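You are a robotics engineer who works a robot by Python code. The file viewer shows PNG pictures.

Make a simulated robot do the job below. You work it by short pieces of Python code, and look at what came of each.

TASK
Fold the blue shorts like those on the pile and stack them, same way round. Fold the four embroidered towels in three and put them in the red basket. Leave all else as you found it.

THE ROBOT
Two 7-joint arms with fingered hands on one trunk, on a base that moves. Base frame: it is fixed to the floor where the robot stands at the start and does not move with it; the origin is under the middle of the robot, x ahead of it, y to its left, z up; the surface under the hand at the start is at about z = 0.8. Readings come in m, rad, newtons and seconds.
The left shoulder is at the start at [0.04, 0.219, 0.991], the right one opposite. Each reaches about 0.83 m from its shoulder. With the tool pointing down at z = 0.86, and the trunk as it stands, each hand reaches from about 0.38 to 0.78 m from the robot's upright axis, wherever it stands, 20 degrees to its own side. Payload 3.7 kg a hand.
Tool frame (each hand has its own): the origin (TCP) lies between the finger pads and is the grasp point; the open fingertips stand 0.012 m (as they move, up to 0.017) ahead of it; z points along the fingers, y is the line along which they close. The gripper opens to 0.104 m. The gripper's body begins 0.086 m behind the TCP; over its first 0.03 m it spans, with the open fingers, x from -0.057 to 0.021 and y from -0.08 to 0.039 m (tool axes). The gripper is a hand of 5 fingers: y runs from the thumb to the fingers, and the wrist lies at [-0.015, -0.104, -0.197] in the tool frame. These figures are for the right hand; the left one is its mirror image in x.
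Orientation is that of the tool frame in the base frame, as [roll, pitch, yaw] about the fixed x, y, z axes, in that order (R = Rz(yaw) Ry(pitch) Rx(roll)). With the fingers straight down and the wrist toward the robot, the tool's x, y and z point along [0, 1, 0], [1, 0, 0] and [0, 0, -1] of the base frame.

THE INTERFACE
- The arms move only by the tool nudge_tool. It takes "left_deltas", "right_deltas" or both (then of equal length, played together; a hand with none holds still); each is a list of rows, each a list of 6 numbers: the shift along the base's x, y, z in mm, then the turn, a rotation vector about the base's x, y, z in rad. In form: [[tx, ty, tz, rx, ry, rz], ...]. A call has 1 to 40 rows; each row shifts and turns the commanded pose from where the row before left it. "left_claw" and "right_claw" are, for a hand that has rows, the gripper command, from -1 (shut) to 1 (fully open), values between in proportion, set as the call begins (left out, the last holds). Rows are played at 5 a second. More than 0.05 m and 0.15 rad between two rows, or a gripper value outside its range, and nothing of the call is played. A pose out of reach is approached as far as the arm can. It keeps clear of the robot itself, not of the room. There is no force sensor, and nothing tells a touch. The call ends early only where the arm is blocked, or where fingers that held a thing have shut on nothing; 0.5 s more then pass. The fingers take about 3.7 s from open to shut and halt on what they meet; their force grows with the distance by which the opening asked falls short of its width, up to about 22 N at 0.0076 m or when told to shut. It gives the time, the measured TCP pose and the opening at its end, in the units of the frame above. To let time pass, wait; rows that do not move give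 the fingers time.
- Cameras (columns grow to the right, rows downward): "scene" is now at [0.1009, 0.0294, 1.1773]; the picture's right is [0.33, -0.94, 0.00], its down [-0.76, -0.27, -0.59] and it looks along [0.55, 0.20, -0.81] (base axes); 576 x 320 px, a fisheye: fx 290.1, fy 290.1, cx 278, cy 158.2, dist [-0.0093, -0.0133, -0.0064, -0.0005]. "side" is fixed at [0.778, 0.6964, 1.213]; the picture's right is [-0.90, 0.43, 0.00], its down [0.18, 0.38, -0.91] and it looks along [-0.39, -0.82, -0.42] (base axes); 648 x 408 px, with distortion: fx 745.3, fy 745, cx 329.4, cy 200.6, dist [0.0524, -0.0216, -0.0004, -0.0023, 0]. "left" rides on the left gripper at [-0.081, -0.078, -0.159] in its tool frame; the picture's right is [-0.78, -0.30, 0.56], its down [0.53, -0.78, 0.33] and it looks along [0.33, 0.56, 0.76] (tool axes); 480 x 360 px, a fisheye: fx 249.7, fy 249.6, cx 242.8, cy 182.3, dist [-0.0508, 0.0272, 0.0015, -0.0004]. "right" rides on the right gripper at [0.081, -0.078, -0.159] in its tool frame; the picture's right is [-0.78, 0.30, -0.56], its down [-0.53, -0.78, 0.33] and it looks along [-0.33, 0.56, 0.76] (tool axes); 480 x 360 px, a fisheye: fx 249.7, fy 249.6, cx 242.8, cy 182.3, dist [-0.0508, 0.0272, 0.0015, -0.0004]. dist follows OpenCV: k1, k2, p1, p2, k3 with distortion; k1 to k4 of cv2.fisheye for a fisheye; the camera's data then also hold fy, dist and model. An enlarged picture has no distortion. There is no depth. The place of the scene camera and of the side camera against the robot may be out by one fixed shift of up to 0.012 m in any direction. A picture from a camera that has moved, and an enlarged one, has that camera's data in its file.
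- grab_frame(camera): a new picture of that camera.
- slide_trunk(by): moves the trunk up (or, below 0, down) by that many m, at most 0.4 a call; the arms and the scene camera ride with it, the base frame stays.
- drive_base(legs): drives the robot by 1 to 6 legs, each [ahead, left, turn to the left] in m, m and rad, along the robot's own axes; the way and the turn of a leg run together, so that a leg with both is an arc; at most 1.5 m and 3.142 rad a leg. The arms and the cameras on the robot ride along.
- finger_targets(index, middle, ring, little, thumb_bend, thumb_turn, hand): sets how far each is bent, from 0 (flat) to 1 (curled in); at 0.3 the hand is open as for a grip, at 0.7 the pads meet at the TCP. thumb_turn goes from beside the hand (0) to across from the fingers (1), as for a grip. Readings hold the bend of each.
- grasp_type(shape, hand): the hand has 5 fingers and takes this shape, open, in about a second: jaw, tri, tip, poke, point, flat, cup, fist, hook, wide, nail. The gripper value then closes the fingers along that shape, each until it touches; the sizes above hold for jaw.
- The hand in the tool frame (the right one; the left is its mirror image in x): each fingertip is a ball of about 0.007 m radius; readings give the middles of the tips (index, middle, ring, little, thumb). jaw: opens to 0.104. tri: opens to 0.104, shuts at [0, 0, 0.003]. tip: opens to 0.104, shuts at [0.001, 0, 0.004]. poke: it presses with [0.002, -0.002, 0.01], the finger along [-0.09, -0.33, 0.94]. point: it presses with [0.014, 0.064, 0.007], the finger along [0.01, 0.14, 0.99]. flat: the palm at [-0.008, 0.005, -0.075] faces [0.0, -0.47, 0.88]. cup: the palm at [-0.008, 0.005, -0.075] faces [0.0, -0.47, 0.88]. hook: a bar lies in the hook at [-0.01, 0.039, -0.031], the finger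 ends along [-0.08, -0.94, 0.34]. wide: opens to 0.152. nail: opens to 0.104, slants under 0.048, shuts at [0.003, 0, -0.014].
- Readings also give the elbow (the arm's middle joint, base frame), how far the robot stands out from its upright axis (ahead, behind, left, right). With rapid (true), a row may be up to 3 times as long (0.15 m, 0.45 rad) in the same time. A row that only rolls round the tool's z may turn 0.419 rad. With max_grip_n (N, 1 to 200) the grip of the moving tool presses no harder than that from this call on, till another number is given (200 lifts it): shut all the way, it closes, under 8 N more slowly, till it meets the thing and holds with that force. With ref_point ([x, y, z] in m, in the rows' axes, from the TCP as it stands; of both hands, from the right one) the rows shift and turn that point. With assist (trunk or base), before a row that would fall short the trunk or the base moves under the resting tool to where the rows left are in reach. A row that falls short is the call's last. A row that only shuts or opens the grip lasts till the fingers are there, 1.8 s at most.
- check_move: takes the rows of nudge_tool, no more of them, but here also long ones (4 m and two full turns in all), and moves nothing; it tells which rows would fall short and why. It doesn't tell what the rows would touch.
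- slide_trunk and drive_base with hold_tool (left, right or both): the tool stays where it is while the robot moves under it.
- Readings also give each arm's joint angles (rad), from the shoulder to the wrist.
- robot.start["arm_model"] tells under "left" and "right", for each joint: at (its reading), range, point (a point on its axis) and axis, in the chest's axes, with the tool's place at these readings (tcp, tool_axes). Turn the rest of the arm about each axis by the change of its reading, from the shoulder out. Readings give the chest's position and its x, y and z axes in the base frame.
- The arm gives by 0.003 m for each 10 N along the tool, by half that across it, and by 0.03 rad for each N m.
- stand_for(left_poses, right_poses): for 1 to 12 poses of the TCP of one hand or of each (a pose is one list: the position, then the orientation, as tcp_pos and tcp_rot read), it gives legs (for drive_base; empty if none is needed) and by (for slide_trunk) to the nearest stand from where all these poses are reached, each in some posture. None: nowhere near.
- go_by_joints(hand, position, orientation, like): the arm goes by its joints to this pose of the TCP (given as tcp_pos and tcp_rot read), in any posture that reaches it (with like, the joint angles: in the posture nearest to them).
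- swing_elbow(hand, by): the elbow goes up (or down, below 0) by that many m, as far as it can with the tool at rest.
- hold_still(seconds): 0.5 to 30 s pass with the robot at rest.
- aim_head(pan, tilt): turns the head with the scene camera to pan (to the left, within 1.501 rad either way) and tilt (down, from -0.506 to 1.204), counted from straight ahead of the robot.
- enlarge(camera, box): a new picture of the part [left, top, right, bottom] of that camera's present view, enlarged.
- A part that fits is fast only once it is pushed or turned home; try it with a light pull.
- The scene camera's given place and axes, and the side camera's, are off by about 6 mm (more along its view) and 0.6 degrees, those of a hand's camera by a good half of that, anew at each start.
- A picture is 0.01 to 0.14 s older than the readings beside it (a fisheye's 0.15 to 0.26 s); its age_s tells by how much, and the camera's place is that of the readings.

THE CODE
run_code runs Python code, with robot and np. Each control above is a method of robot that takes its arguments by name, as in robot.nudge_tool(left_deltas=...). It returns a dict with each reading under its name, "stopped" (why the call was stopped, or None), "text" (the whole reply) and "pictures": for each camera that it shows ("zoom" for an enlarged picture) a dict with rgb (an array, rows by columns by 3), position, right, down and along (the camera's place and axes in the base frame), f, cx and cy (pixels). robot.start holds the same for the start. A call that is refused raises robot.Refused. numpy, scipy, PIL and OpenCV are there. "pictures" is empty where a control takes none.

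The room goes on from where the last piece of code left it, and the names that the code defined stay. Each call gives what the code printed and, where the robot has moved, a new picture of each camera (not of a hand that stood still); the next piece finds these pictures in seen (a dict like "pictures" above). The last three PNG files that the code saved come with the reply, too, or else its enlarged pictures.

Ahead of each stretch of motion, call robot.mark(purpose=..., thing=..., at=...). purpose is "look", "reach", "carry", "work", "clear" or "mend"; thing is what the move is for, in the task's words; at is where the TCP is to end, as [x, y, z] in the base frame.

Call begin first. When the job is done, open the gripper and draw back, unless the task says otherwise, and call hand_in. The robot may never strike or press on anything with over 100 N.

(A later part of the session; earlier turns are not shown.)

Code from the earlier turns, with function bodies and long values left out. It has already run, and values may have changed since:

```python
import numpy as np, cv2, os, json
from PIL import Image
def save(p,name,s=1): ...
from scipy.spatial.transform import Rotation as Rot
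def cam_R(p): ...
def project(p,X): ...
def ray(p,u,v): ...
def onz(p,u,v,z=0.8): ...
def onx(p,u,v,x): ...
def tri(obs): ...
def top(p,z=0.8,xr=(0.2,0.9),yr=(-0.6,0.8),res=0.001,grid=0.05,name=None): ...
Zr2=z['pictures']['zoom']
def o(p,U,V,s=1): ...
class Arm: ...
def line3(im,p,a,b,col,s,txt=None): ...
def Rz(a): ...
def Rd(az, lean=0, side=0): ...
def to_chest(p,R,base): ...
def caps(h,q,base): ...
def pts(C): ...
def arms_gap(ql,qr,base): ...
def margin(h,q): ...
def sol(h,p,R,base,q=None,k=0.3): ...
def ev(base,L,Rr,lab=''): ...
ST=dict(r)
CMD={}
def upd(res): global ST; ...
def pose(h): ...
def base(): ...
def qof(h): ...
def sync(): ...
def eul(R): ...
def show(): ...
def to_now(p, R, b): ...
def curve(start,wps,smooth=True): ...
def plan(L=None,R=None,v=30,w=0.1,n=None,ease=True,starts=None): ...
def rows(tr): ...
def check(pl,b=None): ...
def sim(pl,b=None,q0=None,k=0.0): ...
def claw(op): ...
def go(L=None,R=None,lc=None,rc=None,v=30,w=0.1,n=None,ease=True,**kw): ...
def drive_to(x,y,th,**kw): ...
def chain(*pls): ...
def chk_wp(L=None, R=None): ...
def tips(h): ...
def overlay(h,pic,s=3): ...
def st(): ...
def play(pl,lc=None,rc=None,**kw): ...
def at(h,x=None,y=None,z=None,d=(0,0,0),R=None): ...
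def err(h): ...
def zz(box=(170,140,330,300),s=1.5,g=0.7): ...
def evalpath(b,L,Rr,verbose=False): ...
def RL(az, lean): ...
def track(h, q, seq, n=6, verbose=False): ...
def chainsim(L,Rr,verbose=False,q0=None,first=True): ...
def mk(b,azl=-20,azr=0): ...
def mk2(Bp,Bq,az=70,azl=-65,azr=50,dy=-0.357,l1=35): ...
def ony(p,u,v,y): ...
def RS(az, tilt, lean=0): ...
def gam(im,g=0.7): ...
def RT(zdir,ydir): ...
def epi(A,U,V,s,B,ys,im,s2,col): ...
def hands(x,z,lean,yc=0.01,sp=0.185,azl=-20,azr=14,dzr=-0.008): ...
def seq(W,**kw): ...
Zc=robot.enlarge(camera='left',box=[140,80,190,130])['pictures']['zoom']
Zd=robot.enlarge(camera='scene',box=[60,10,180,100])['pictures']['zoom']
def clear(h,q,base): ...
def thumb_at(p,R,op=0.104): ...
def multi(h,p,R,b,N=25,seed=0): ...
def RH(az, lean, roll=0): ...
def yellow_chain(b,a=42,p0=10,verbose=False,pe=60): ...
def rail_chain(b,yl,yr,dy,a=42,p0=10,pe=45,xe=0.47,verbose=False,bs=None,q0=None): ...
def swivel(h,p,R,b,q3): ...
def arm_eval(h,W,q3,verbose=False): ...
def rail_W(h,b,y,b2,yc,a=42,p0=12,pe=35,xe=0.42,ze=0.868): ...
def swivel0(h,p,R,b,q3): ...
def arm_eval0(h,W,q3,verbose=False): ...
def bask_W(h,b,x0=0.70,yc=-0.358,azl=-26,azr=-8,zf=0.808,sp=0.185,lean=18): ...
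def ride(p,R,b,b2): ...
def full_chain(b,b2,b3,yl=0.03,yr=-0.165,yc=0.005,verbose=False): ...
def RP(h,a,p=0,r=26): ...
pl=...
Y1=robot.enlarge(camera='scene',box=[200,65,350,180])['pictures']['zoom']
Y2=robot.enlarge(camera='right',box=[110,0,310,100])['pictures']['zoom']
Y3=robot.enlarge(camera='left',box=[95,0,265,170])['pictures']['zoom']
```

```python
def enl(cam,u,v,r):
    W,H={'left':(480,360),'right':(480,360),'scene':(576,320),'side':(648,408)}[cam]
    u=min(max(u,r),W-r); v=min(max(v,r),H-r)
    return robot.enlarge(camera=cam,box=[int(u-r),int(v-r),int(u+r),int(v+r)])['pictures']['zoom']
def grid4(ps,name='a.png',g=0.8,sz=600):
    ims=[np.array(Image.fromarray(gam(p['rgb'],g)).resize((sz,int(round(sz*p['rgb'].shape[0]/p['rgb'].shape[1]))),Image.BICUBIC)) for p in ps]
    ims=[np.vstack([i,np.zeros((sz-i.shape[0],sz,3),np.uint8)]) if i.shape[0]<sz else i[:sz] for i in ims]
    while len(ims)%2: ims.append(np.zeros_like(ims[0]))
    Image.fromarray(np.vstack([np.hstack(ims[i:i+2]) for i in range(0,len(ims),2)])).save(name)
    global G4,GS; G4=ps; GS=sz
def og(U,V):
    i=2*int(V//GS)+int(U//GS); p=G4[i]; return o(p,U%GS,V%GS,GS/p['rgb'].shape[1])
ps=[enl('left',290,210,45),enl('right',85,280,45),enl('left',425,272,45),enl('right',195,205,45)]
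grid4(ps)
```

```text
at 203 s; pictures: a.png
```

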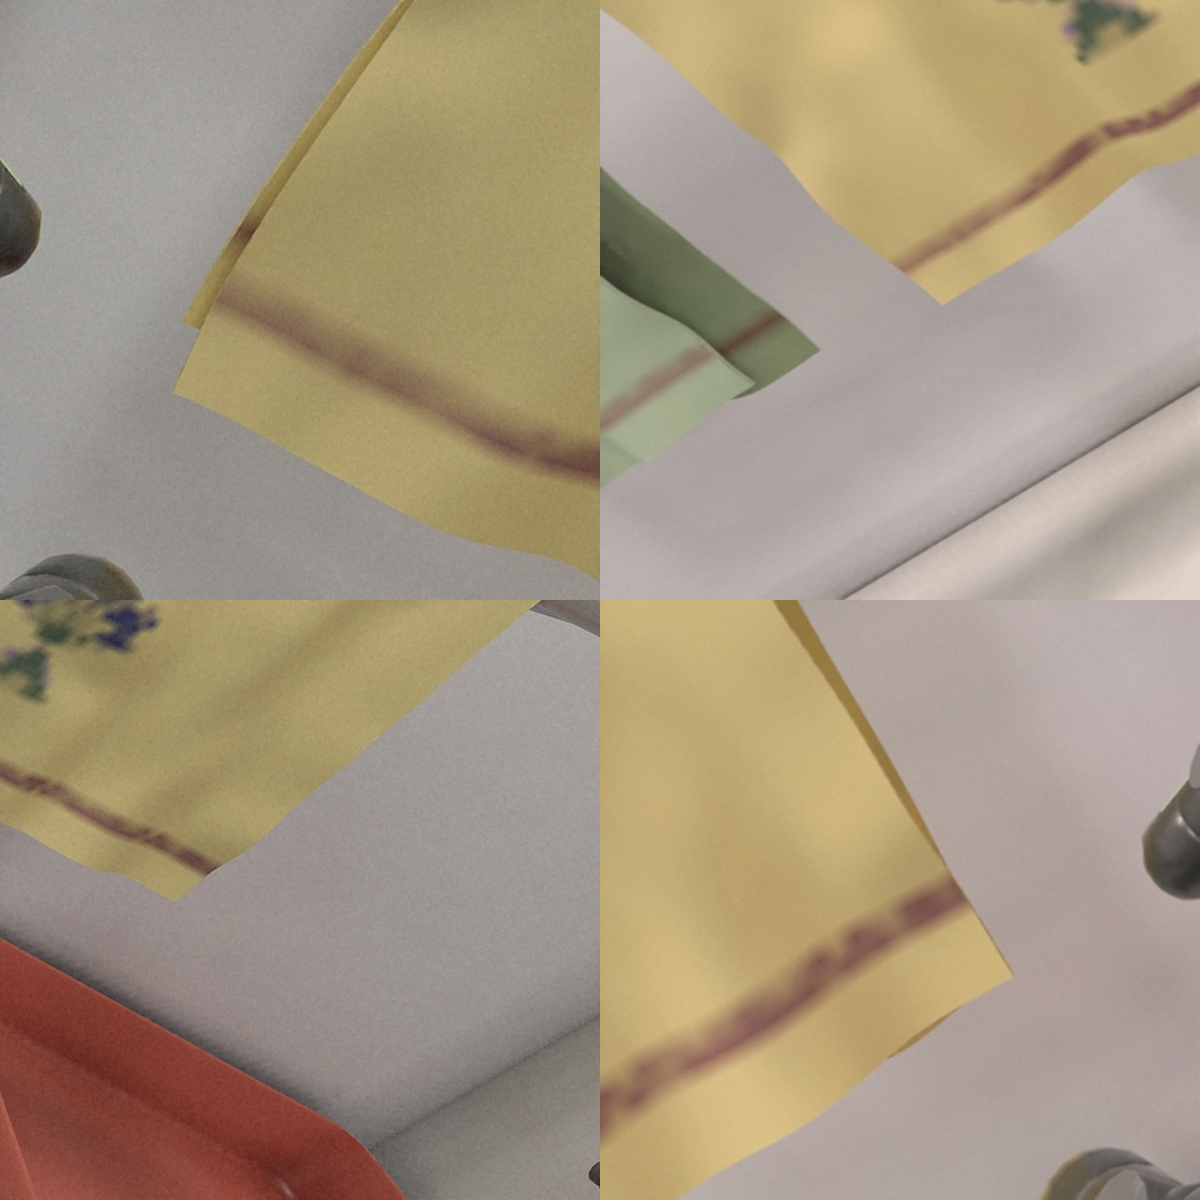

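```python
BL,e=tri([og(174,392),og(943,305)]); print('BL',np.round(BL,4),e)
BR,e=tri([og(176,902),og(1014,975)]); print('BR',np.round(BR,4),e)
from scipy.optimize import least_squares
def rel(X,prs):
    def f(d):
        r=[]
        for a,b in prs:
            p=a[0]; du=project(p,X+d)-project(p,X); sc=np.linalg.norm(X-p['position'])/p['f']*1000
            r+=list((du-(np.array(b[1:])-np.array(a[1:])))*sc)
        return np.array(r)
    s=least_squares(f,np.zeros(3)); return np.round(s.x,4),np.round(s.fun,1)
print('BLback',rel(BL,[(og(174,392),og(183,322)),(o(Y1,206,923,2),o(Y1,193,885,2)),(o(Zr2,174,763,2),o(Zr2,170,741,2)),(o(Zd,451,834,2),o(Zd,431,806,2))]))
print('BRback',rel(BR,[(o(Zc,553,472,2),o(Zc,579,529,2)),(o(Y3,887,607,2),o(Y3,880,622,2))]))
# side-edge points (stripe ends)
print('L stripe',tri([og(219,292),og(902,270)])); print('R stripe',tri([og(214,870),og(963,893)]))
# rays vs finger tips to see each camera's offset
for h,uv in (('left',(20,225)),('right',(1180,860))):
    p=og(*uv); t=tips(h)[0]; r=ray(*p); c=p[0]['position']; print(h,np.round(c+r*((t-c)@r)-t,4))
```

```text
BL [0.8561 0.0532 1.0073] [0.0006, 0.0006]
BR [ 0.8462 -0.1947  1.0231] [0.0003, 0.0003]
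BLback (array([0.0155, 0.0035, 0.0082]), array([ 0.4,  0. ,  0.5, -0.5,  0.1,  1.1, -0.7, -0. ]))
BRback (array([ 0.0274,  0.0067, -0.0105]), array([-0. ,  0.1,  0.1, -0.1]))
L stripe (array([0.8589, 0.0557, 1.0293]), [0.0004, 0.0004])
R stripe (array([ 0.8458, -0.1948,  1.0447]), [0.0016, 0.0016])
left [ 0.0005 -0.0036  0.0011]
right [0.0004 0.003  0.001 ]
at 203 s; pictures: none, as the robot has not moved
```

```python
def mark_tips(p,hs=('left','right')):
    q=dict(p); im=p['rgb'].copy()
    for h in hs:
        for i,t in enumerate(tips(h)):
            if (t-p['position'])@p['along']<=0: continue
            u,v=project(p,t); r=0.007*p['f']/np.linalg.norm(t-p['position'])
            if abs(u)<2000 and abs(v)<2000: cv2.circle(im,(int(round(u*16)),int(round(v*16))),int(r*16),(0,255,255) if i else (255,0,0),1,cv2.LINE_AA,4)
    q['rgb']=im; return q
ps=[enl('left',245,235,55),enl('right',235,228,55),enl('left',455,325,30),enl('right',28,328,30)]
grid4([mark_tips(p) for p in ps],g=0.55)
Sc=enl('scene',275,175,95); save(mark_tips(Sc),'b.png',2)
```

```text
at 203 s; pictures: a.png, b.png
```

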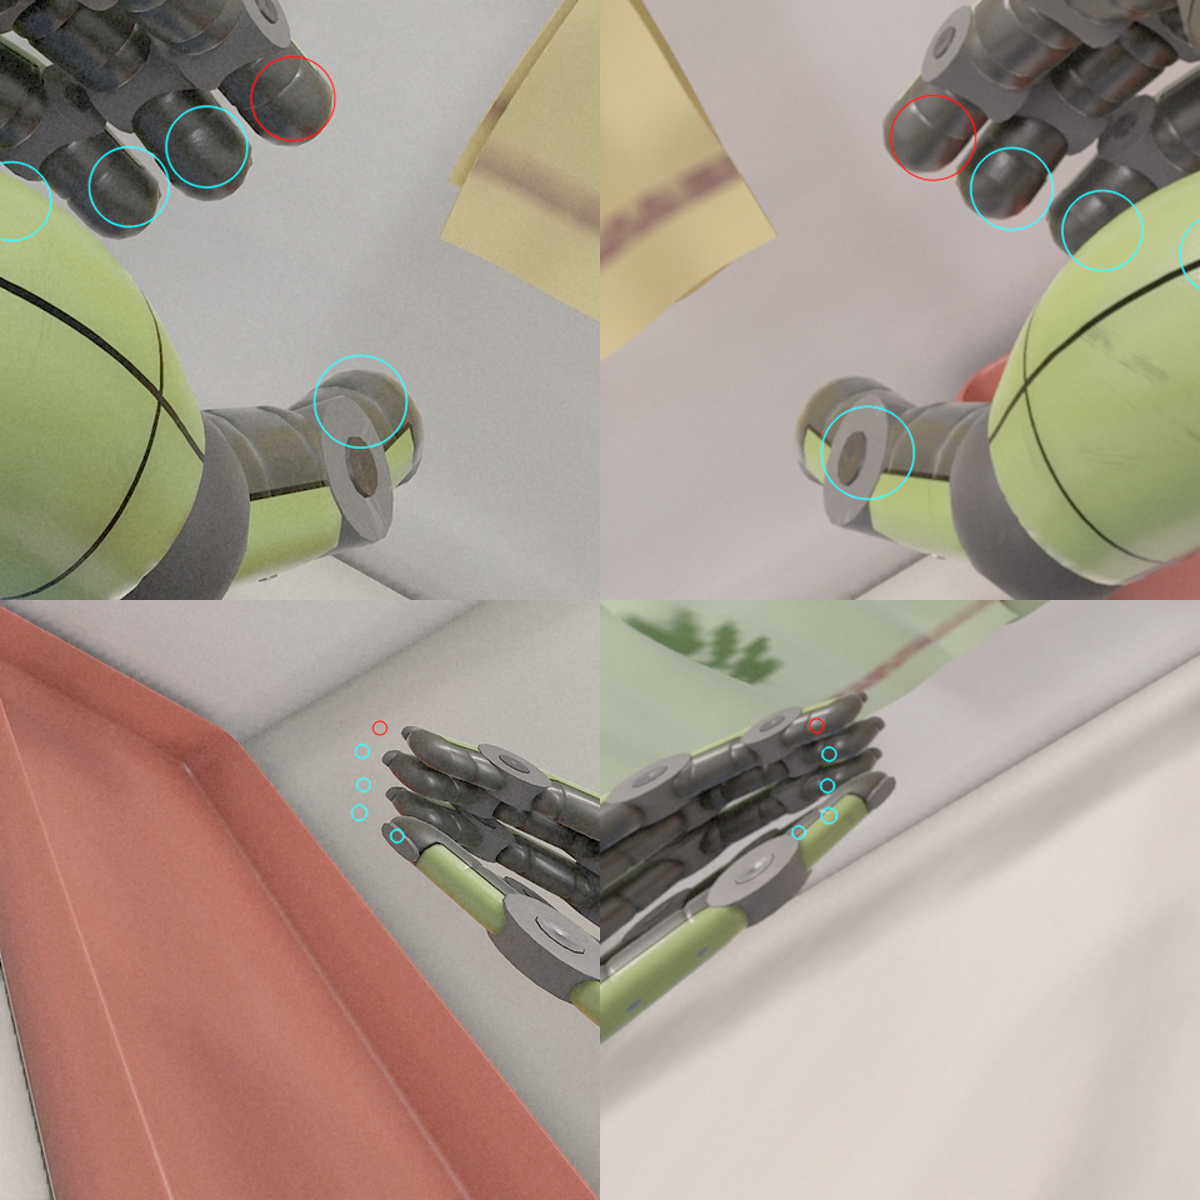

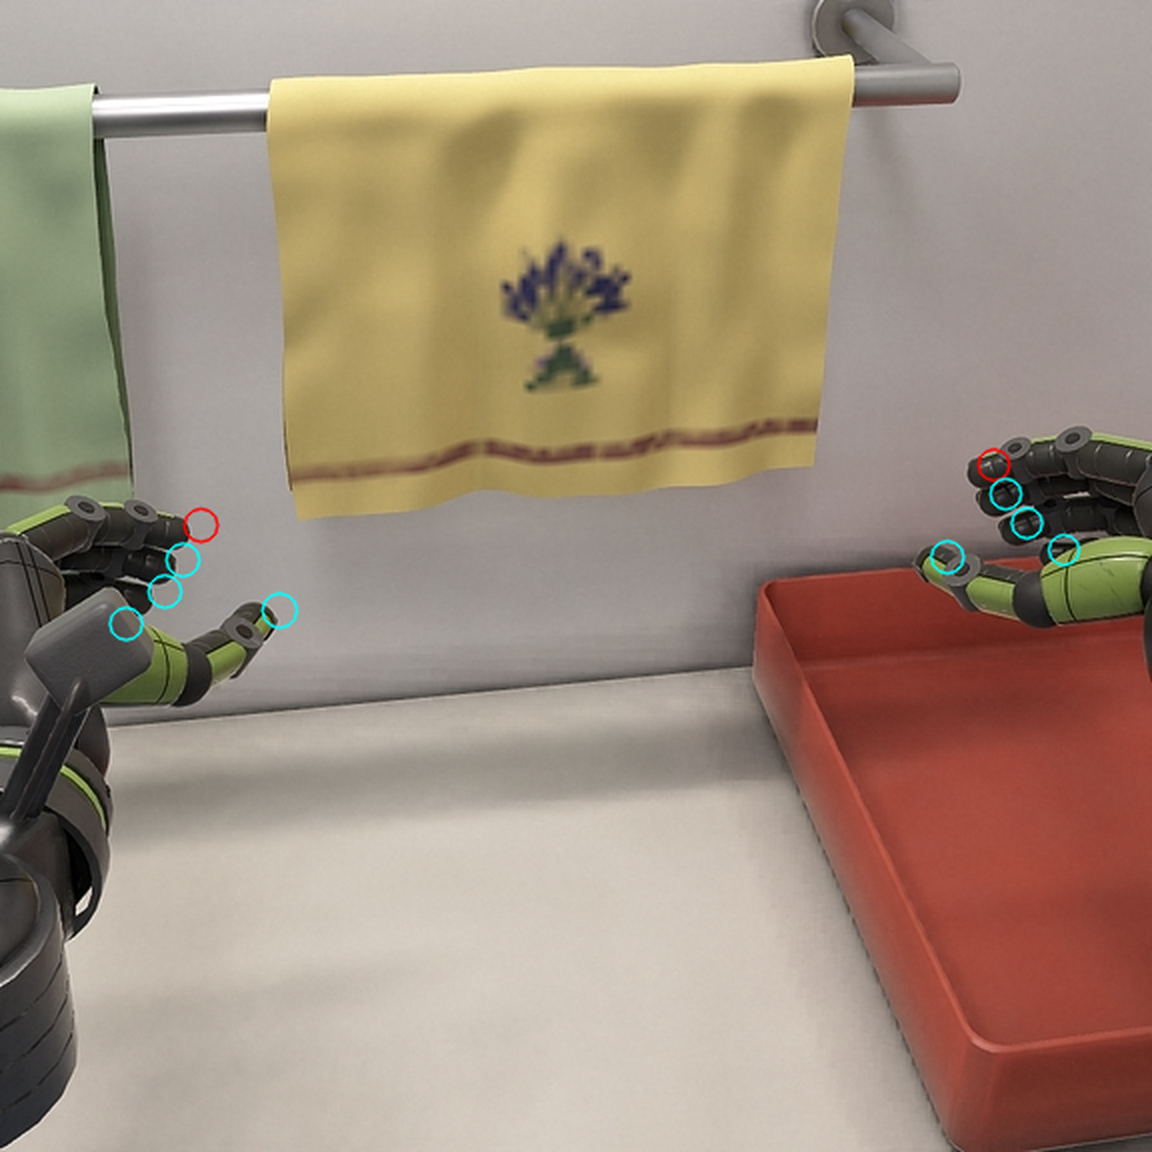

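```python
GA=list(G4)  # tip views
ps_old=[enl('left',290,210,45),enl('right',85,280,45),enl('left',425,272,45),enl('right',195,205,45)]
def oo(pl_,U,V):
    p=pl_[2*int(V//600)+int(U//600)]; return o(p,U%600,V%600,600/p['rgb'].shape[1])
TL_,TR_=tips('left'),tips('right')
OBS=[('left','Li',oo(GA,289,102)),('left','Lm',oo(GA,204,153)),('left','Lr',oo(GA,118,193)),('left','Lt',oo(GA,372,418)),
     ('right','Ri',oo(GA,926,128)),('right','Rm',oo(GA,1001,177)),('right','Rr',oo(GA,1090,221)),('right','Rt',oo(GA,845,425)),
     ('left','Ri',oo(GA,424,745)),('left','Rt',oo(GA,412,841)),('right','Li',oo(GA,843,710)),('right','Lt',oo(GA,865,795)),
     ('scene','Li',o(Sc,173,527,2)),('scene','Lm',o(Sc,160,563,2)),('scene','Lt',o(Sc,260,616,2)),('scene','Ri',o(Sc,984,470,2)),('scene','Rm',o(Sc,994,498,2)),('scene','Rr',o(Sc,1015,526,2)),('scene','Rt',o(Sc,931,561,2)),
     ('left','BL',oo(ps_old,174,392)),('right','BL',oo(ps_old,943,305)),('scene','BL',o(Sc,298,519,2)),
     ('left','BR',oo(ps_old,176,902)),('right','BR',oo(ps_old,1014,975)),('scene','BR',o(Sc,812,465,2)),
     ('left','M',oo(ps_old,57,632)),('scene','M',o(Sc,561,327,2))]
KN={'Li':('left',TL_[0]),'Lm':('left',TL_[1]),'Lr':('left',TL_[2]),'Lt':('left',TL_[4]),'Ri':('right',TR_[0]),'Rm':('right',TR_[1]),'Rr':('right',TR_[2]),'Rt':('right',TR_[4])}
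def bundle(OBS,KN,free):
    cams=['left','right','scene']; PH={h:pose(h)[0] for h in ('left','right')}
    def unpack(x):
        c={k:(x[6*i:6*i+3],x[6*i+3:6*i+6]) for i,k in enumerate(cams)}; hd={h:(x[18+6*i:21+6*i],x[21+6*i:24+6*i]) for i,h in enumerate(('left','right'))}
        return c,hd,{k:x[30+3*i:33+3*i] for i,k in enumerate(free)}
    def T(hd,h,X): return PH[h]+hd[h][0]+Rot.from_rotvec(hd[h][1]).apply(X-PH[h])
    def f(x):
        c,hd,F=unpack(x); r=[]
        for cam,k,ob in OBS:
            d=Rot.from_rotvec(c[cam][1]).apply(ray(*ob)); pos=ob[0]['position']+c[cam][0]
            if cam!='scene': d=Rot.from_rotvec(hd[cam][1]).apply(d); pos=T(hd,cam,pos)
            X=F[k] if k in F else T(hd,*KN[k]); r+=list(np.cross(X-pos,d)/(0.0006 if k in F else 0.0018))
        for k in cams: r+=list(c[k][0]/(0.006 if k=='scene' else 0.0025))+list(c[k][1]/(0.008 if k=='scene' else 0.005))
        for h in hd: r+=list(hd[h][0]/0.003)+list(hd[h][1]/0.008)
        return np.array(r)
    x0=np.r_[np.zeros(30),np.concatenate([tri([ob for _,kk,ob in OBS if kk==k])[0] for k in free])]
    s=least_squares(f,x0,x_scale=0.01); c,hd,F=unpack(s.x); C=np.linalg.inv(s.jac.T@s.jac)
    print('cost',round(2*s.cost,1),{k:(np.round(v[0]*1e3,1).tolist(),np.round(np.degrees(v[1]),2).tolist()) for k,v in {**c,**{'h'+k:v for k,v in hd.items()}}.items()})
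    out={}
    for i,k in enumerate(free):
        out[k]={h:PH[h]+Rot.from_rotvec(-hd[h][1]).apply(F[k]-hd[h][0]-PH[h]) for h in hd}
        print(k,np.round(F[k],4),'for left',np.round(out[k]['left'],4),'for right',np.round(out[k]['right'],4),'sd',np.round(np.sqrt(np.diag(C)[30+3*i:33+3*i]),4))
    return out
BA=bundle(OBS,KN,['BL','BR','M'])
```

```text
cost 20.0 {'left': ([2.4, 0.3, -0.2], [0.18, -0.04, 0.09]), 'right': ([-2.5, -0.6, -1.0], [0.06, 0.09, 0.1]), 'scene': ([3.7, -2.3, -1.5], [-0.49, -0.01, -0.33]), 'hleft': ([1.8, 1.0, -1.8], [0.44, -0.03, 0.33]), 'hright': ([-2.7, -0.4, 2.2], [0.24, -0.01, 0.19])}
BL [0.8536 0.0576 1.008 ] for left [0.8517 0.0557 1.01  ] for right [0.8573 0.0574 1.0047] sd [0.003  0.0024 0.0025]
BR [ 0.8536 -0.1928  1.018 ] for left [ 0.8502 -0.1946  1.022 ] for right [ 0.8564 -0.1929  1.0157] sd [0.0029 0.0024 0.0025]
M [ 0.8445 -0.0665  1.1037] for left [ 0.8419 -0.0677  1.1067] for right [ 0.8477 -0.0663  1.1009] sd [0.0034 0.0023 0.0024]
at 203 s; pictures: 287_zoom.png, 288_zoom.png, 289_zoom.png
```

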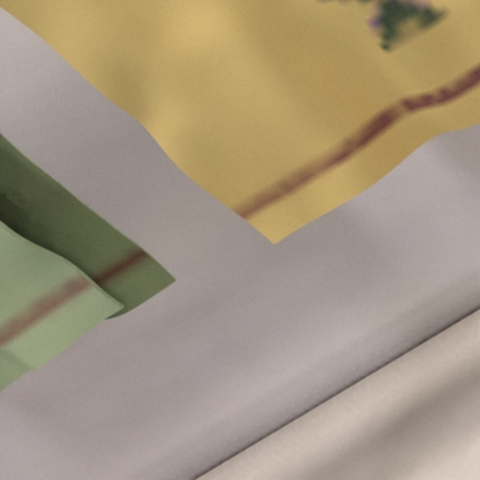

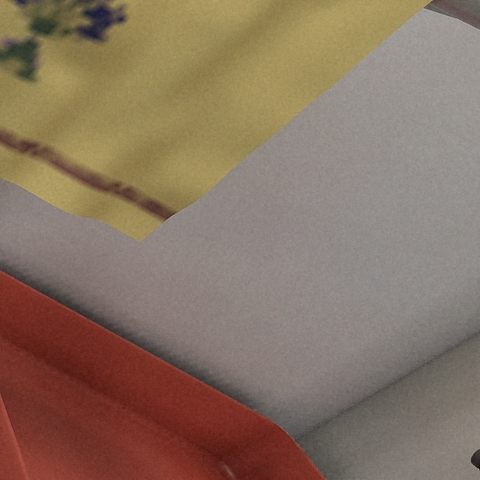

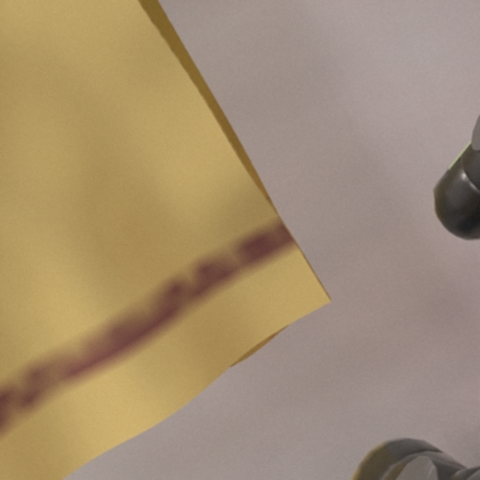

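```python
def idx_at(h,p,R=None):
    R=CMD[h][1] if R is None else R
    return np.array(p)-R@np.array(ST[h+'_fingertips'][0]),R
L1=idx_at('left',[0.860,0.056+0.015,1.052]); R1=idx_at('right',[0.866,-0.193-0.015,1.057])
print(np.round(L1[0],3),np.round(R1[0],3))
pl=plan(L=[(L1[0]+[-0.035,0.008,0.002],L1[1]),L1],R=[(R1[0]+[-0.035,-0.008,0.002],R1[1]),R1],v=22)
sim(pl); play(pl); show()
def look_corners(Xl,Xr,r=38):
    pics={c:robot.grab_frame(camera=c)['pictures'][c] for c in ('left','right')}
    ps=[]
    for X in (Xl,Xr):
        for c in ('left','right'):
            u,v=project(pics[c],np.array(X)); ps.append(enl(c,u,v,r))
    grid4(ps,g=0.6); return ps
ps=look_corners([0.855,0.065,1.04],[0.858,-0.2,1.045])
print(np.round(tips('left'),3)); print(np.round(tips('right'),3))
```

```text
[0.84 0.06 1.04] [ 0.846 -0.196  1.044]
 sim left maxerr 0.000 minclr(wall,tab,chest) [0.145 0.118 0.158] margin 0.22 qend [ 1.28  0.36 -1.44  1.12 -0.3  -0.77  2.78]
 sim right maxerr 0.000 minclr(wall,tab,chest) [0.138 0.031 0.137] margin 0.67 qend [ 1.04  0.27 -0.59  0.85  0.36 -0.21  1.4 ]
 gap 0.218
t 204.8 base [ 0.058  0.044 -0.1    1.167] out [0.85, 0.34, 0.39, 0.36]
left [0.8399 0.0598 1.0408] cmd-d [-0.  -0.   0.8] az 45 z [ 0.74 -0.6  -0.3 ] open 0.036 q [ 1.2   0.35 -1.27  1.14 -0.33 -0.76  2.65] elb [0.4099, 0.3199, 1.062] clr [0.146 0.114 0.153]
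right [ 0.8465 -0.1961  1.0443] cmd-d [0.  0.3 0.3] az -45 z [ 0.74  0.6  -0.3 ] open 0.0343 q [ 1.03  0.26 -0.56  0.88  0.36 -0.23  1.38] elb [0.336, -0.277, 1.022] clr [0.139 0.087 0.136]
[[0.86  0.071 1.053]
 [0.86  0.08  1.037]
 [0.856 0.088 1.025]
 [0.85  0.105 1.015]
 [0.825 0.041 1.032]]
[[ 0.866 -0.208  1.057]
 [ 0.867 -0.215  1.042]
 [ 0.863 -0.226  1.028]
 [ 0.854 -0.241  1.018]
 [ 0.832 -0.177  1.034]]
at 205 s; pictures: scene, right, left, side, a.png
```

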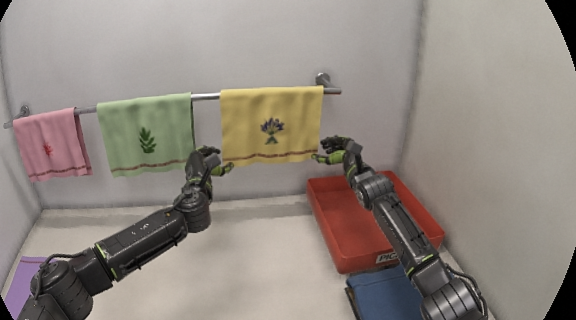

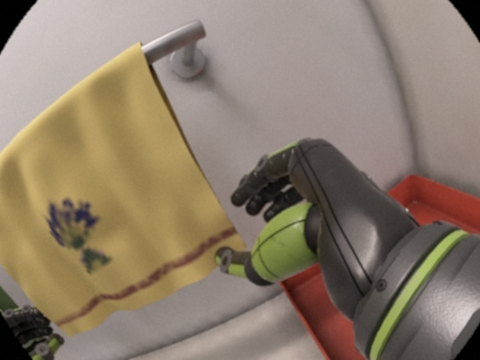

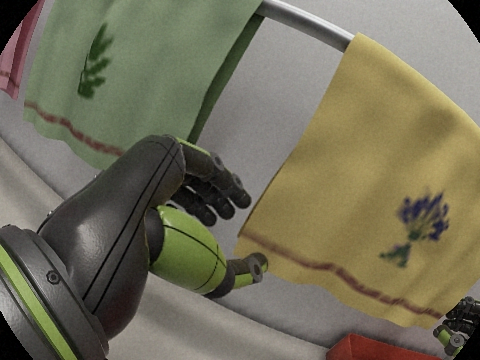

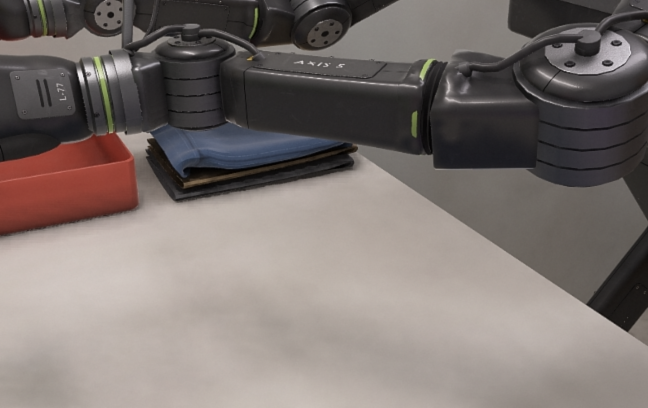

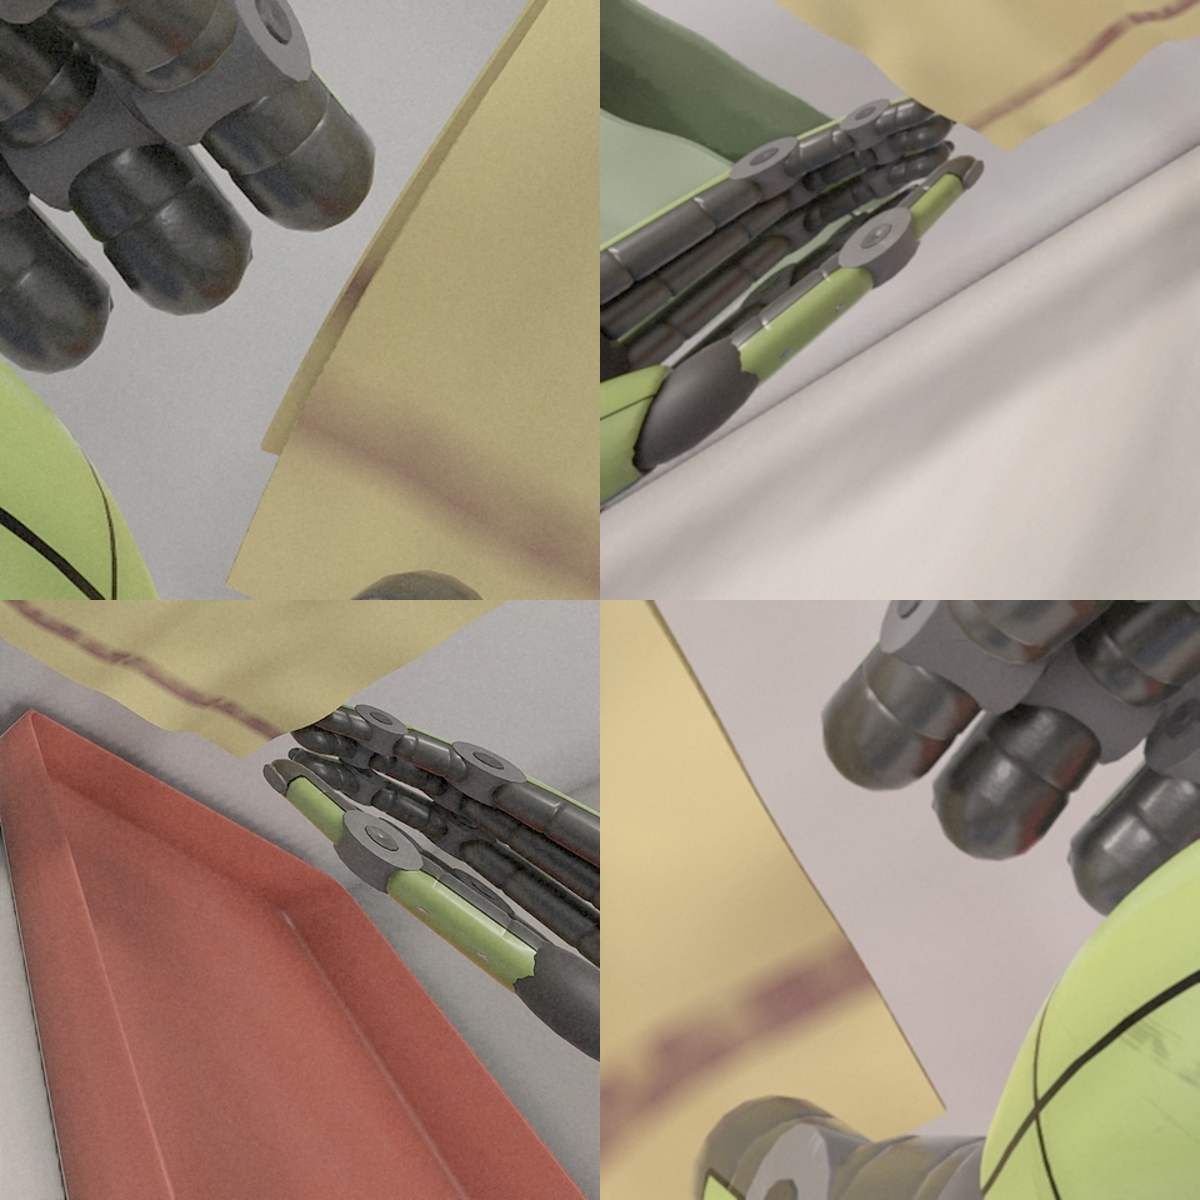

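```python
for n,a,b in [('Lstripe',(300,402),(969,131)),('Lcorner',(226,584),(1003,152)),('Lmid nail',(250,240),(950,118)),('Lring nail',(110,305),(950,146)),('Rstripe',(274,733),(858,966)),('Rcorner',(240,757),(945,1109)),('Rring nail',(291,755),(1070,860))]:
    X,e=tri([og(*a),og(*b)]); print(n,np.round(X,4),e)
print('BLback',rel(tri([og(226,584),og(1003,152)])[0],[(og(226,584),og(261,448)),(oo(ps_old,174,392),oo(ps_old,183,322)),(o(Y1,206,923,2),o(Y1,193,885,2)),(o(Zr2,174,763,2),o(Zr2,170,741,2)),(o(Zd,451,834,2),o(Zd,431,806,2))]))
```

```text
Lstripe [0.8599 0.0593 1.0273] [0.0018, 0.0018]
Lcorner [0.8569 0.0564 1.0055] [0.0036, 0.0036]
Lmid nail [0.8708 0.0734 1.0351] [0.0004, 0.0004]
Lring nail [0.8688 0.0844 1.0203] [0.0012, 0.0012]
Rstripe [ 0.8482 -0.1926  1.0446] [0.0006, 0.0006]
Rcorner [ 0.8482 -0.193   1.0234] [0.0017, 0.0017]
Rring nail [ 0.8557 -0.2176  1.0366] [0.0027, 0.0027]
BLback (array([0.0165, 0.0036, 0.0078]), array([-0. ,  0.2,  0.4, -0.1,  0.5, -0.7,  0.1,  1.1, -0.7,  0. ]))
at 205 s; pictures: none, as the robot has not moved
```

```python
go(L=[at('left',d=(0.001,-0.034,-0.002))],R=[at('right',d=(0.004,0.034,-0.002))],n=5); show()
ps=look_corners([0.855,0.05,1.04],[0.858,-0.185,1.045],r=50)
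```

```text
t 206.8 base [ 0.059  0.044 -0.1    1.167] out [0.85, 0.34, 0.36, 0.33]
left [0.8405 0.0254 1.0384] cmd-d [-0.4 -0.4  0.4] az 45 z [ 0.74 -0.6  -0.29] open 0.036 q [ 1.2   0.25 -1.25  1.06 -0.37 -0.77  2.65] elb [0.413, 0.29, 1.0581] clr [0.145 0.115 0.137]
right [ 0.8503 -0.1617  1.0422] cmd-d [-0.2  0.7  0.2] az -45 z [ 0.74  0.6  -0.3 ] open 0.0343 q [ 1.    0.16 -0.46  0.87  0.22 -0.26  1.37] elb [0.341, -0.2472, 1.013] clr [0.135 0.079 0.117]
at 207 s; pictures: scene, right, left, side, a.png
```

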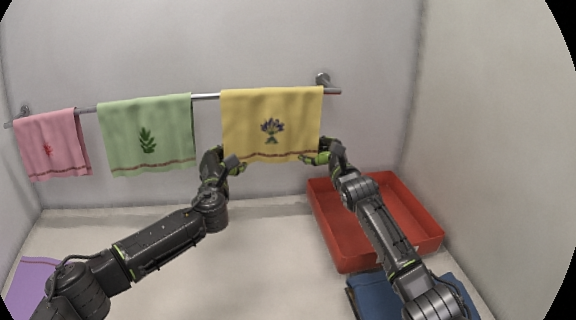

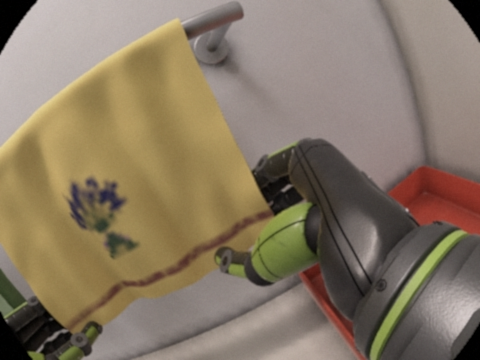

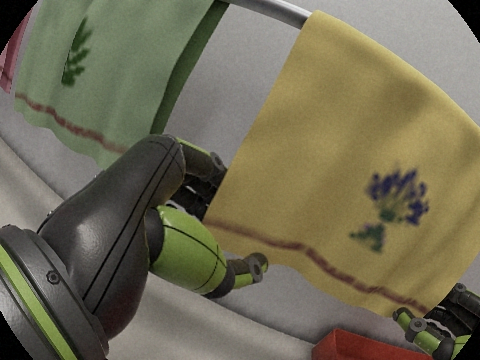

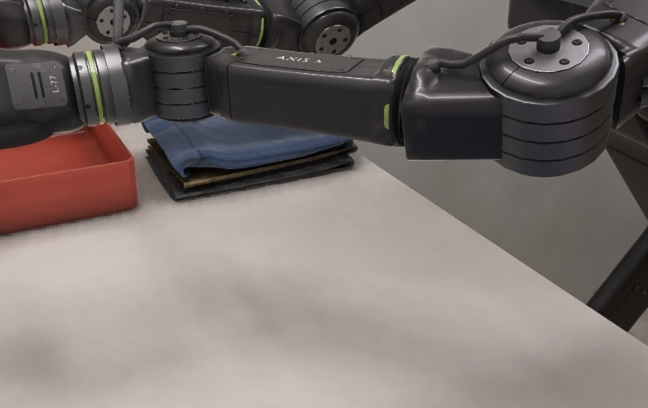

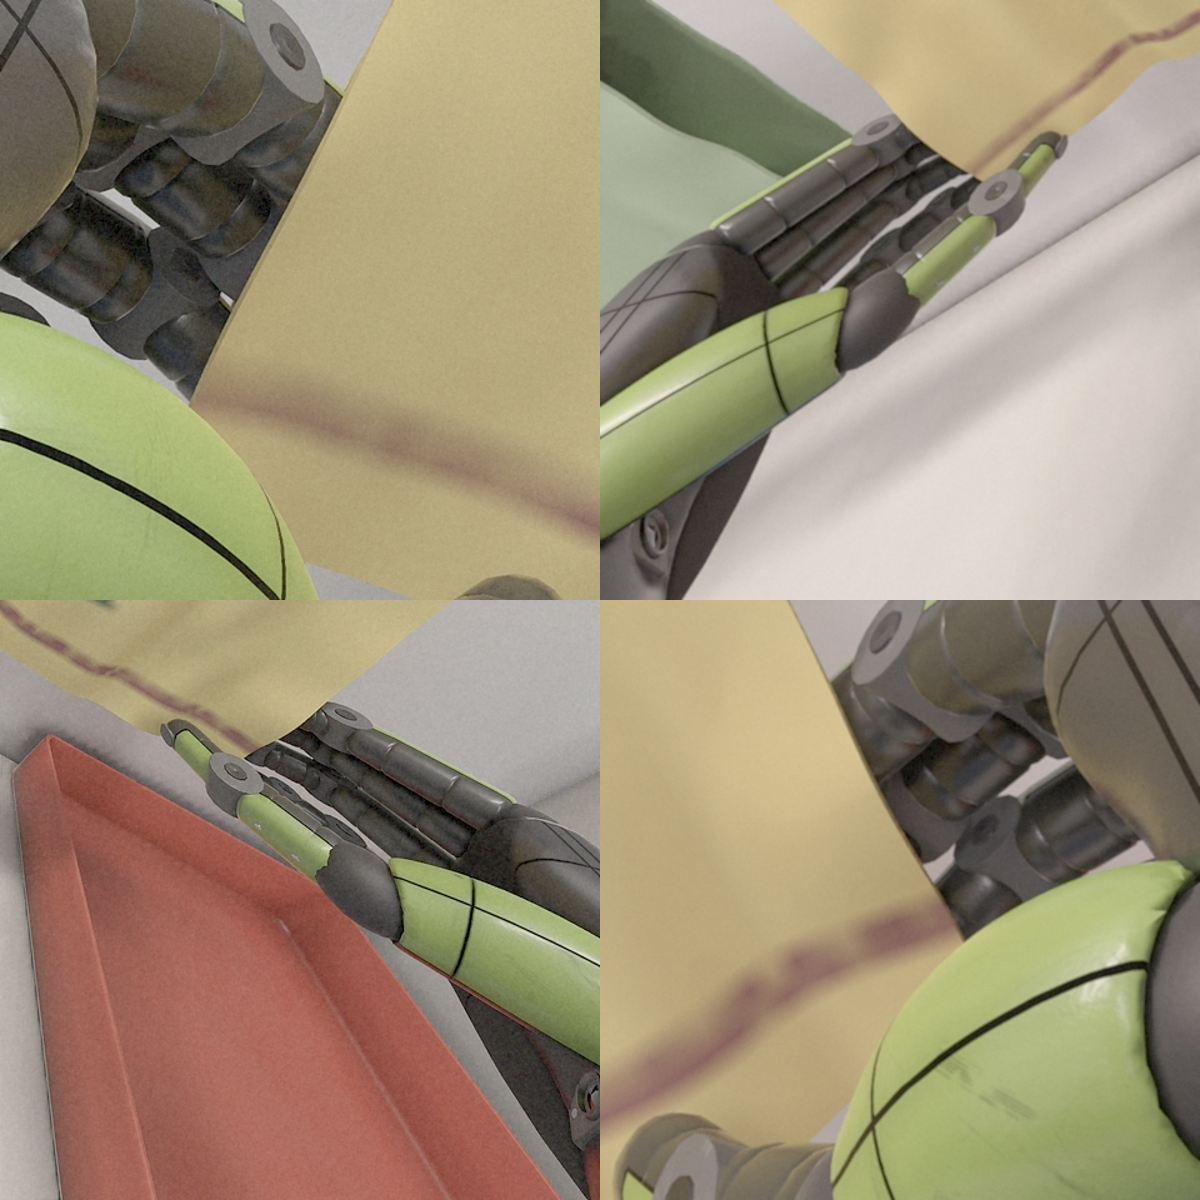

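```python
robot.mark(purpose='reach',thing='yellow towel',at=CMD['left'][0].round(3).tolist())
go(L=[at('left',d=(0.002,0.0,0))],R=[at('right',d=(0.002,0,0))],lc=0,rc=0,n=8,ease=False)
print(ST['left_opening'],ST['right_opening'])
robot.mark(purpose='carry',thing='yellow towel',at=[0.42,0.11,0.865])
go(L=[at('left',d=(-0.06,0.002,0.012))],R=[at('right',d=(-0.066,0.004,0.012))],n=5); show()
ps=look_corners([0.81,0.05,1.05],[0.81,-0.185,1.055],r=80)
```

```text
0.0 0.0
t 212.2 base [ 0.058  0.044 -0.1    1.166] out [0.76, 0.34, 0.4, 0.36]
left [0.7828 0.0277 1.0504] cmd-d [-0.1 -0.1  0.4] az 45 z [ 0.74 -0.6  -0.29] open 0.0 q [ 1.14  0.38 -1.25  1.41 -0.32 -0.98  2.57] elb [0.4021, 0.329, 1.0479] clr [0.203 0.14  0.154]
right [ 0.7856 -0.158   1.0541] cmd-d [-0.9  0.4  0.1] az -45 z [ 0.74  0.6  -0.3 ] open 0.0 q [ 0.79  0.24 -0.4   1.33  0.13 -0.5   1.45] elb [0.2982, -0.27, 0.962] clr [0.2   0.028 0.114]
at 213 s; pictures: scene, right, left, side, a.png
```

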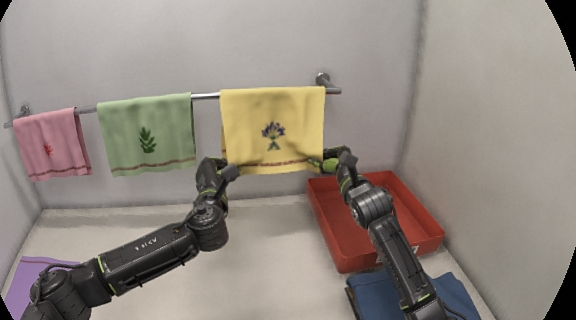

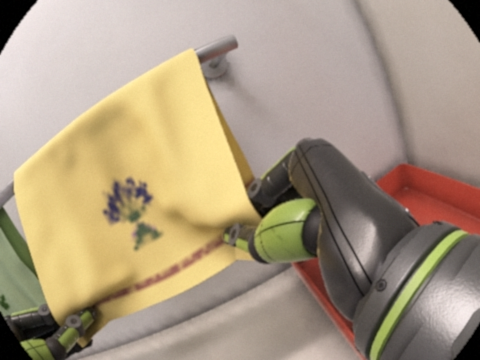

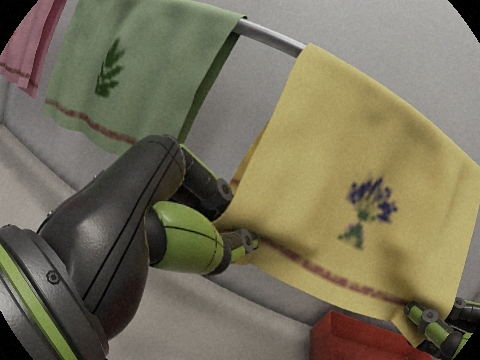

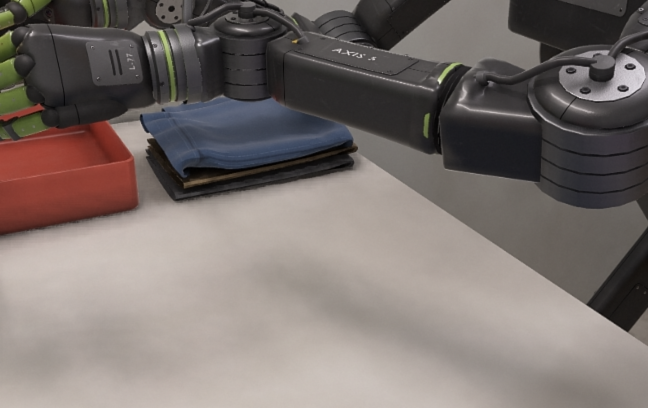

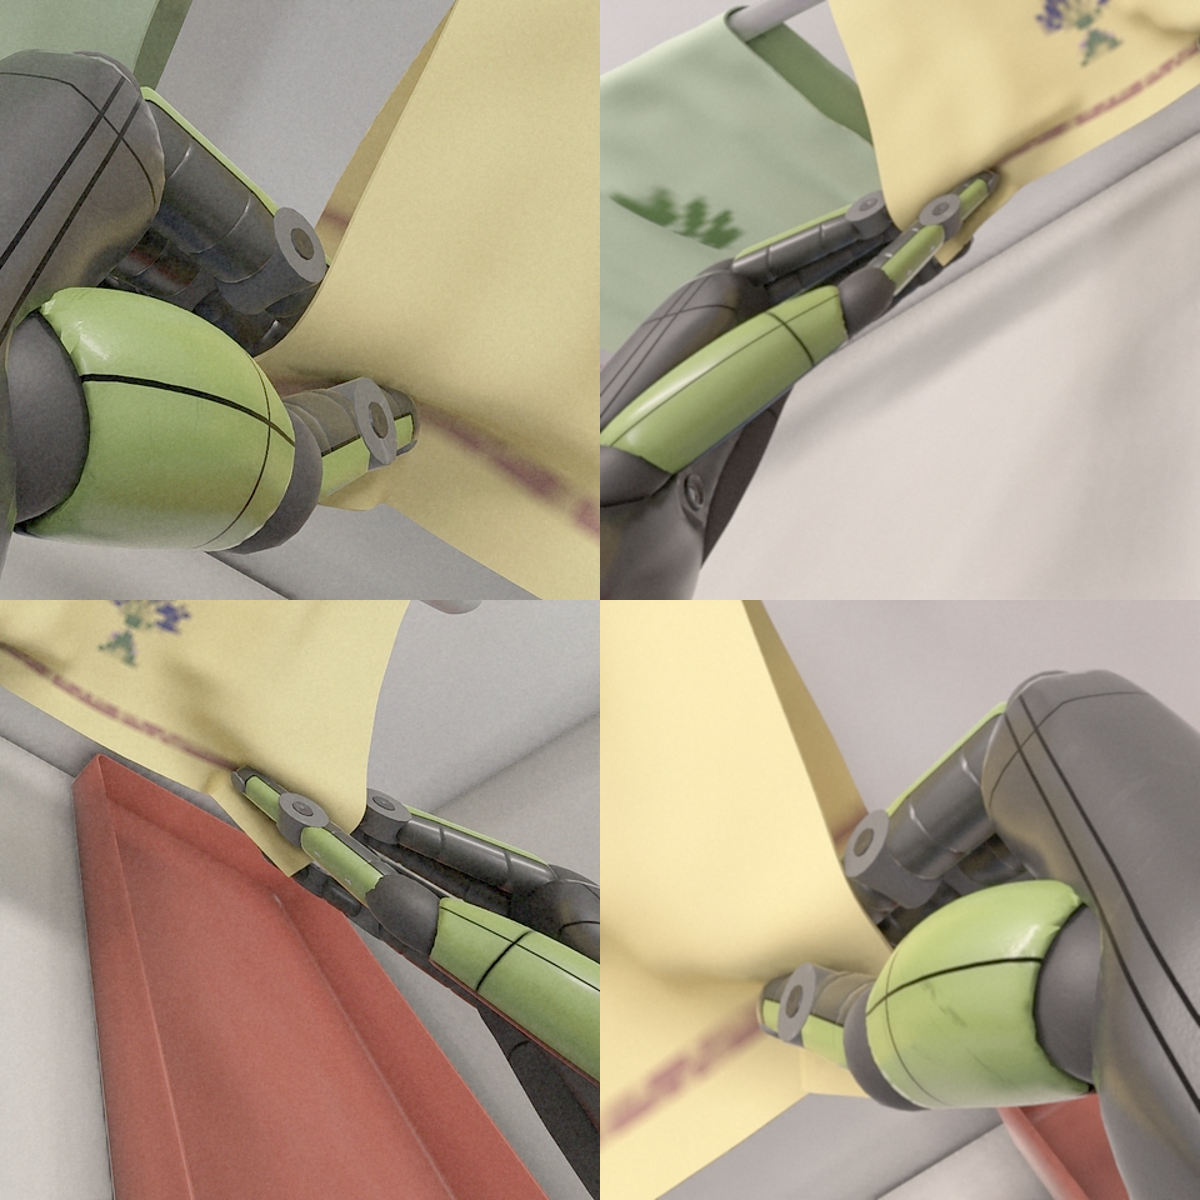

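```python
drive_to(-0.10,0.09,-0.10); show()
```

```text
t 214.7 base [-0.095  0.092 -0.102  1.166] out [0.76, 0.34, 0.4, 0.36]
left [0.6298 0.0764 1.0505] cmd-d [0. 0. 0.] az 45 z [ 0.74 -0.6  -0.29] open 0.0 q [ 1.14  0.38 -1.25  1.41 -0.32 -0.98  2.57] elb [0.2492, 0.3767, 1.047] clr [0.356 0.184 0.154]
right [ 0.6327 -0.1094  1.0544] cmd-d [0. 0. 0.] az -45 z [ 0.74  0.6  -0.3 ] open 0.0 q [ 0.79  0.24 -0.4   1.34  0.13 -0.5   1.45] elb [0.146, -0.222, 0.9619] clr [0.281 0.086 0.114]
at 215 s; pictures: scene, right, left, side
```

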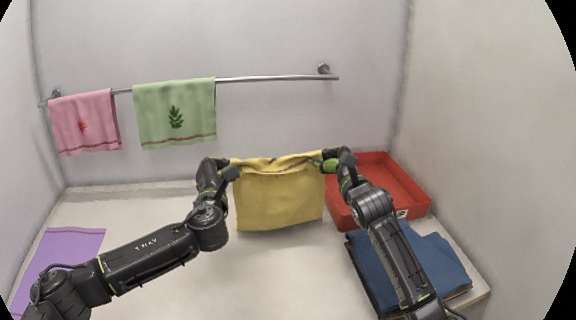

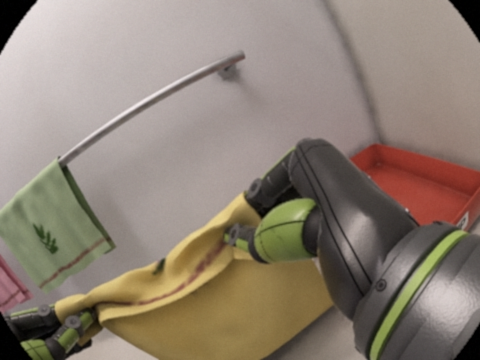

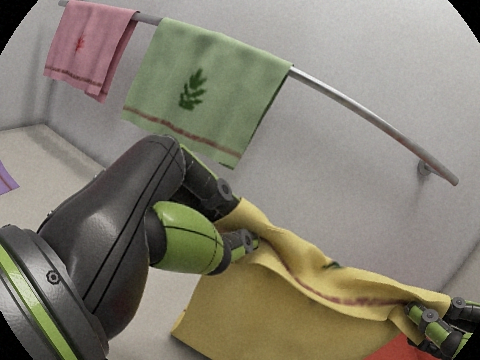

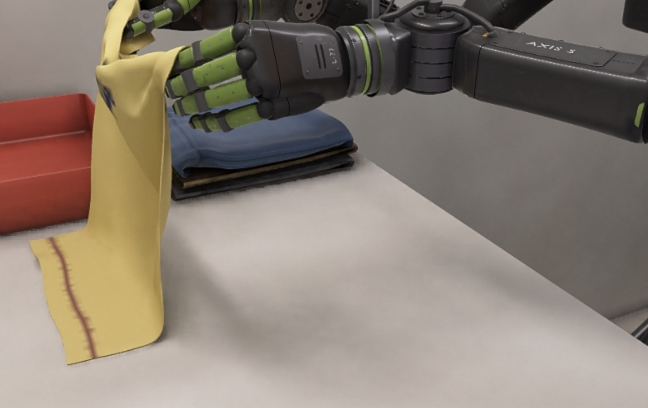

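```python
S=seen['side']
for uv in [(30,240),(68,363),(160,340)]: print(np.round(onz(S,*uv,0.803),3))
yc=0.0
def lay_flat(yc,xe,pe=45,ze=0.856):
    sp=CMD['left'][0][1]-CMD['right'][0][1]; x0=CMD['left'][0][0]; z0=CMD['left'][0][2]; y0=(CMD['left'][0][1]+CMD['right'][0][1])/2; W={}
    for h,s in (('left',1),('right',-1)):
        W[h]=[([x0*.5+xe*.5,yc+s*sp/2,z0*.45+ze*.55],RP(h,42,pe*.6)),([xe,yc+s*sp/2,ze],RP(h,42,pe))]
    return plan(L=W['left'],R=W['right'],v=22)
for yc,xe,pe in [(0.0,0.355,35),(0.02,0.355,35),(0.02,0.355,45),(0.02,0.355,55)]:
    pl=lay_flat(yc,xe,pe); print(yc,xe,pe); sim(pl); print('little z',(np.array([0,0,0.856])+RP('left',42,pe)@np.array([0.043,0.01,-0.012]))[2], (np.array([0,0,0.856])+RP('left',42,pe)@np.array([0.045,0.045,-0.035]))[2])
```

```text
[ 0.759 -0.155  0.803]
[0.753 0.106 0.803]
[0.671 0.107 0.803]
0.0 0.355 35
 sim left maxerr 0.000 minclr(wall,tab,chest) [0.349 0.078 0.053] margin 0.35 qend [ 0.74  0.57 -1.38  2.17 -0.08 -1.57  2.59]
 sim right maxerr 0.000 minclr(wall,tab,chest) [0.23  0.035 0.099] margin 0.33 qend [ 0.05  0.48 -0.37  2.18  0.16 -1.14  1.59]
 gap 0.147
little z 0.8311702592748454 0.8409350660741971
0.02 0.355 35
 sim left maxerr 0.000 minclr(wall,tab,chest) [0.329 0.078 0.051] margin 0.31 qend [ 0.74  0.65 -1.38  2.2  -0.07 -1.54  2.6 ]
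 sim right maxerr 0.000 minclr(wall,tab,chest) [0.249 0.051 0.084] margin 0.33 qend [ 0.06  0.42 -0.4   2.18  0.09 -1.18  1.59]
 gap 0.147
little z 0.8311702592748454 0.8409350660741971
0.02 0.355 45
 sim left maxerr 0.000 minclr(wall,tab,chest) [0.331 0.092 0.073] margin 0.33 qend [ 0.81  0.64 -1.32  2.18  0.21 -1.56  2.56]
 sim right maxerr 0.000 minclr(wall,tab,chest) [0.244 0.057 0.1  ] margin 0.36 qend [ 0.2   0.42 -0.42  2.15  0.24 -1.41  1.59]
 gap 0.147
little z 0.8350384919021021 0.8421263669901691
0.02 0.355 55
 sim left maxerr 0.000 minclr(wall,tab,chest) [0.335 0.103 0.1  ] margin 0.38 qend [ 0.88  0.64 -1.26  2.13  0.48 -1.57  2.51]
 sim right maxerr 0.000 minclr(wall,tab,chest) [0.246 0.064 0.109] margin 0.39 qend [ 0.33  0.4  -0.43  2.08  0.37 -1.62  1.6 ]
 gap 0.147
little z 0.8395436293458785 0.8437392112247477
at 215 s; pictures: none, as the robot has not moved
```

```python
sp=CMD['left'][0][1]-CMD['right'][0][1]; yc=0.025
W={h:[([0.585,yc-0.008+s*sp/2,1.035],RP(h,42,10)),([0.48,yc+s*sp/2,0.945],RP(h,42,35)),([0.362,yc+s*(sp/2+0.002),0.845],RP(h,42,55))] for h,s in (('left',1),('right',-1))}
pl=plan(L=W['left'],R=W['right'],v=24); sim(pl); print(len(pl['left'][0]))
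play(pl); show()
upd(robot.aim_head(pan=0.0,tilt=0.78))
```

```text
sim left maxerr 0.000 minclr(wall,tab,chest) [0.328 0.092 0.106] margin 0.41 qend [ 0.87  0.66 -1.28  2.1   0.47 -1.52  2.5 ]
 sim right maxerr 0.000 minclr(wall,tab,chest) [0.255 0.06  0.103] margin 0.42 qend [ 0.32  0.38 -0.43  2.04  0.34 -1.58  1.58]
 gap 0.147
19
t 220.1 base [-0.096  0.092 -0.102  1.166] out [0.5, 0.34, 0.47, 0.4]
left [0.3614 0.1197 0.845 ] cmd-d [-0.6 -0.2  0. ] az 46 z [ 0.18 -0.6  -0.78] open 0.0 q [ 0.88  0.65 -1.28  2.1   0.48 -1.53  2.5 ] elb [0.1869, 0.4608, 1.0017] clr [0.331 0.094 0.107]
right [ 0.362  -0.0698  0.8454] cmd-d [0.  0.1 0.4] az -46 z [ 0.18  0.6  -0.78] open 0.0 q [ 0.32  0.38 -0.42  2.04  0.34 -1.59  1.57] elb [0.0191, -0.249, 0.889] clr [0.255 0.059 0.114]
at 221 s; pictures: scene, right, left, side
```

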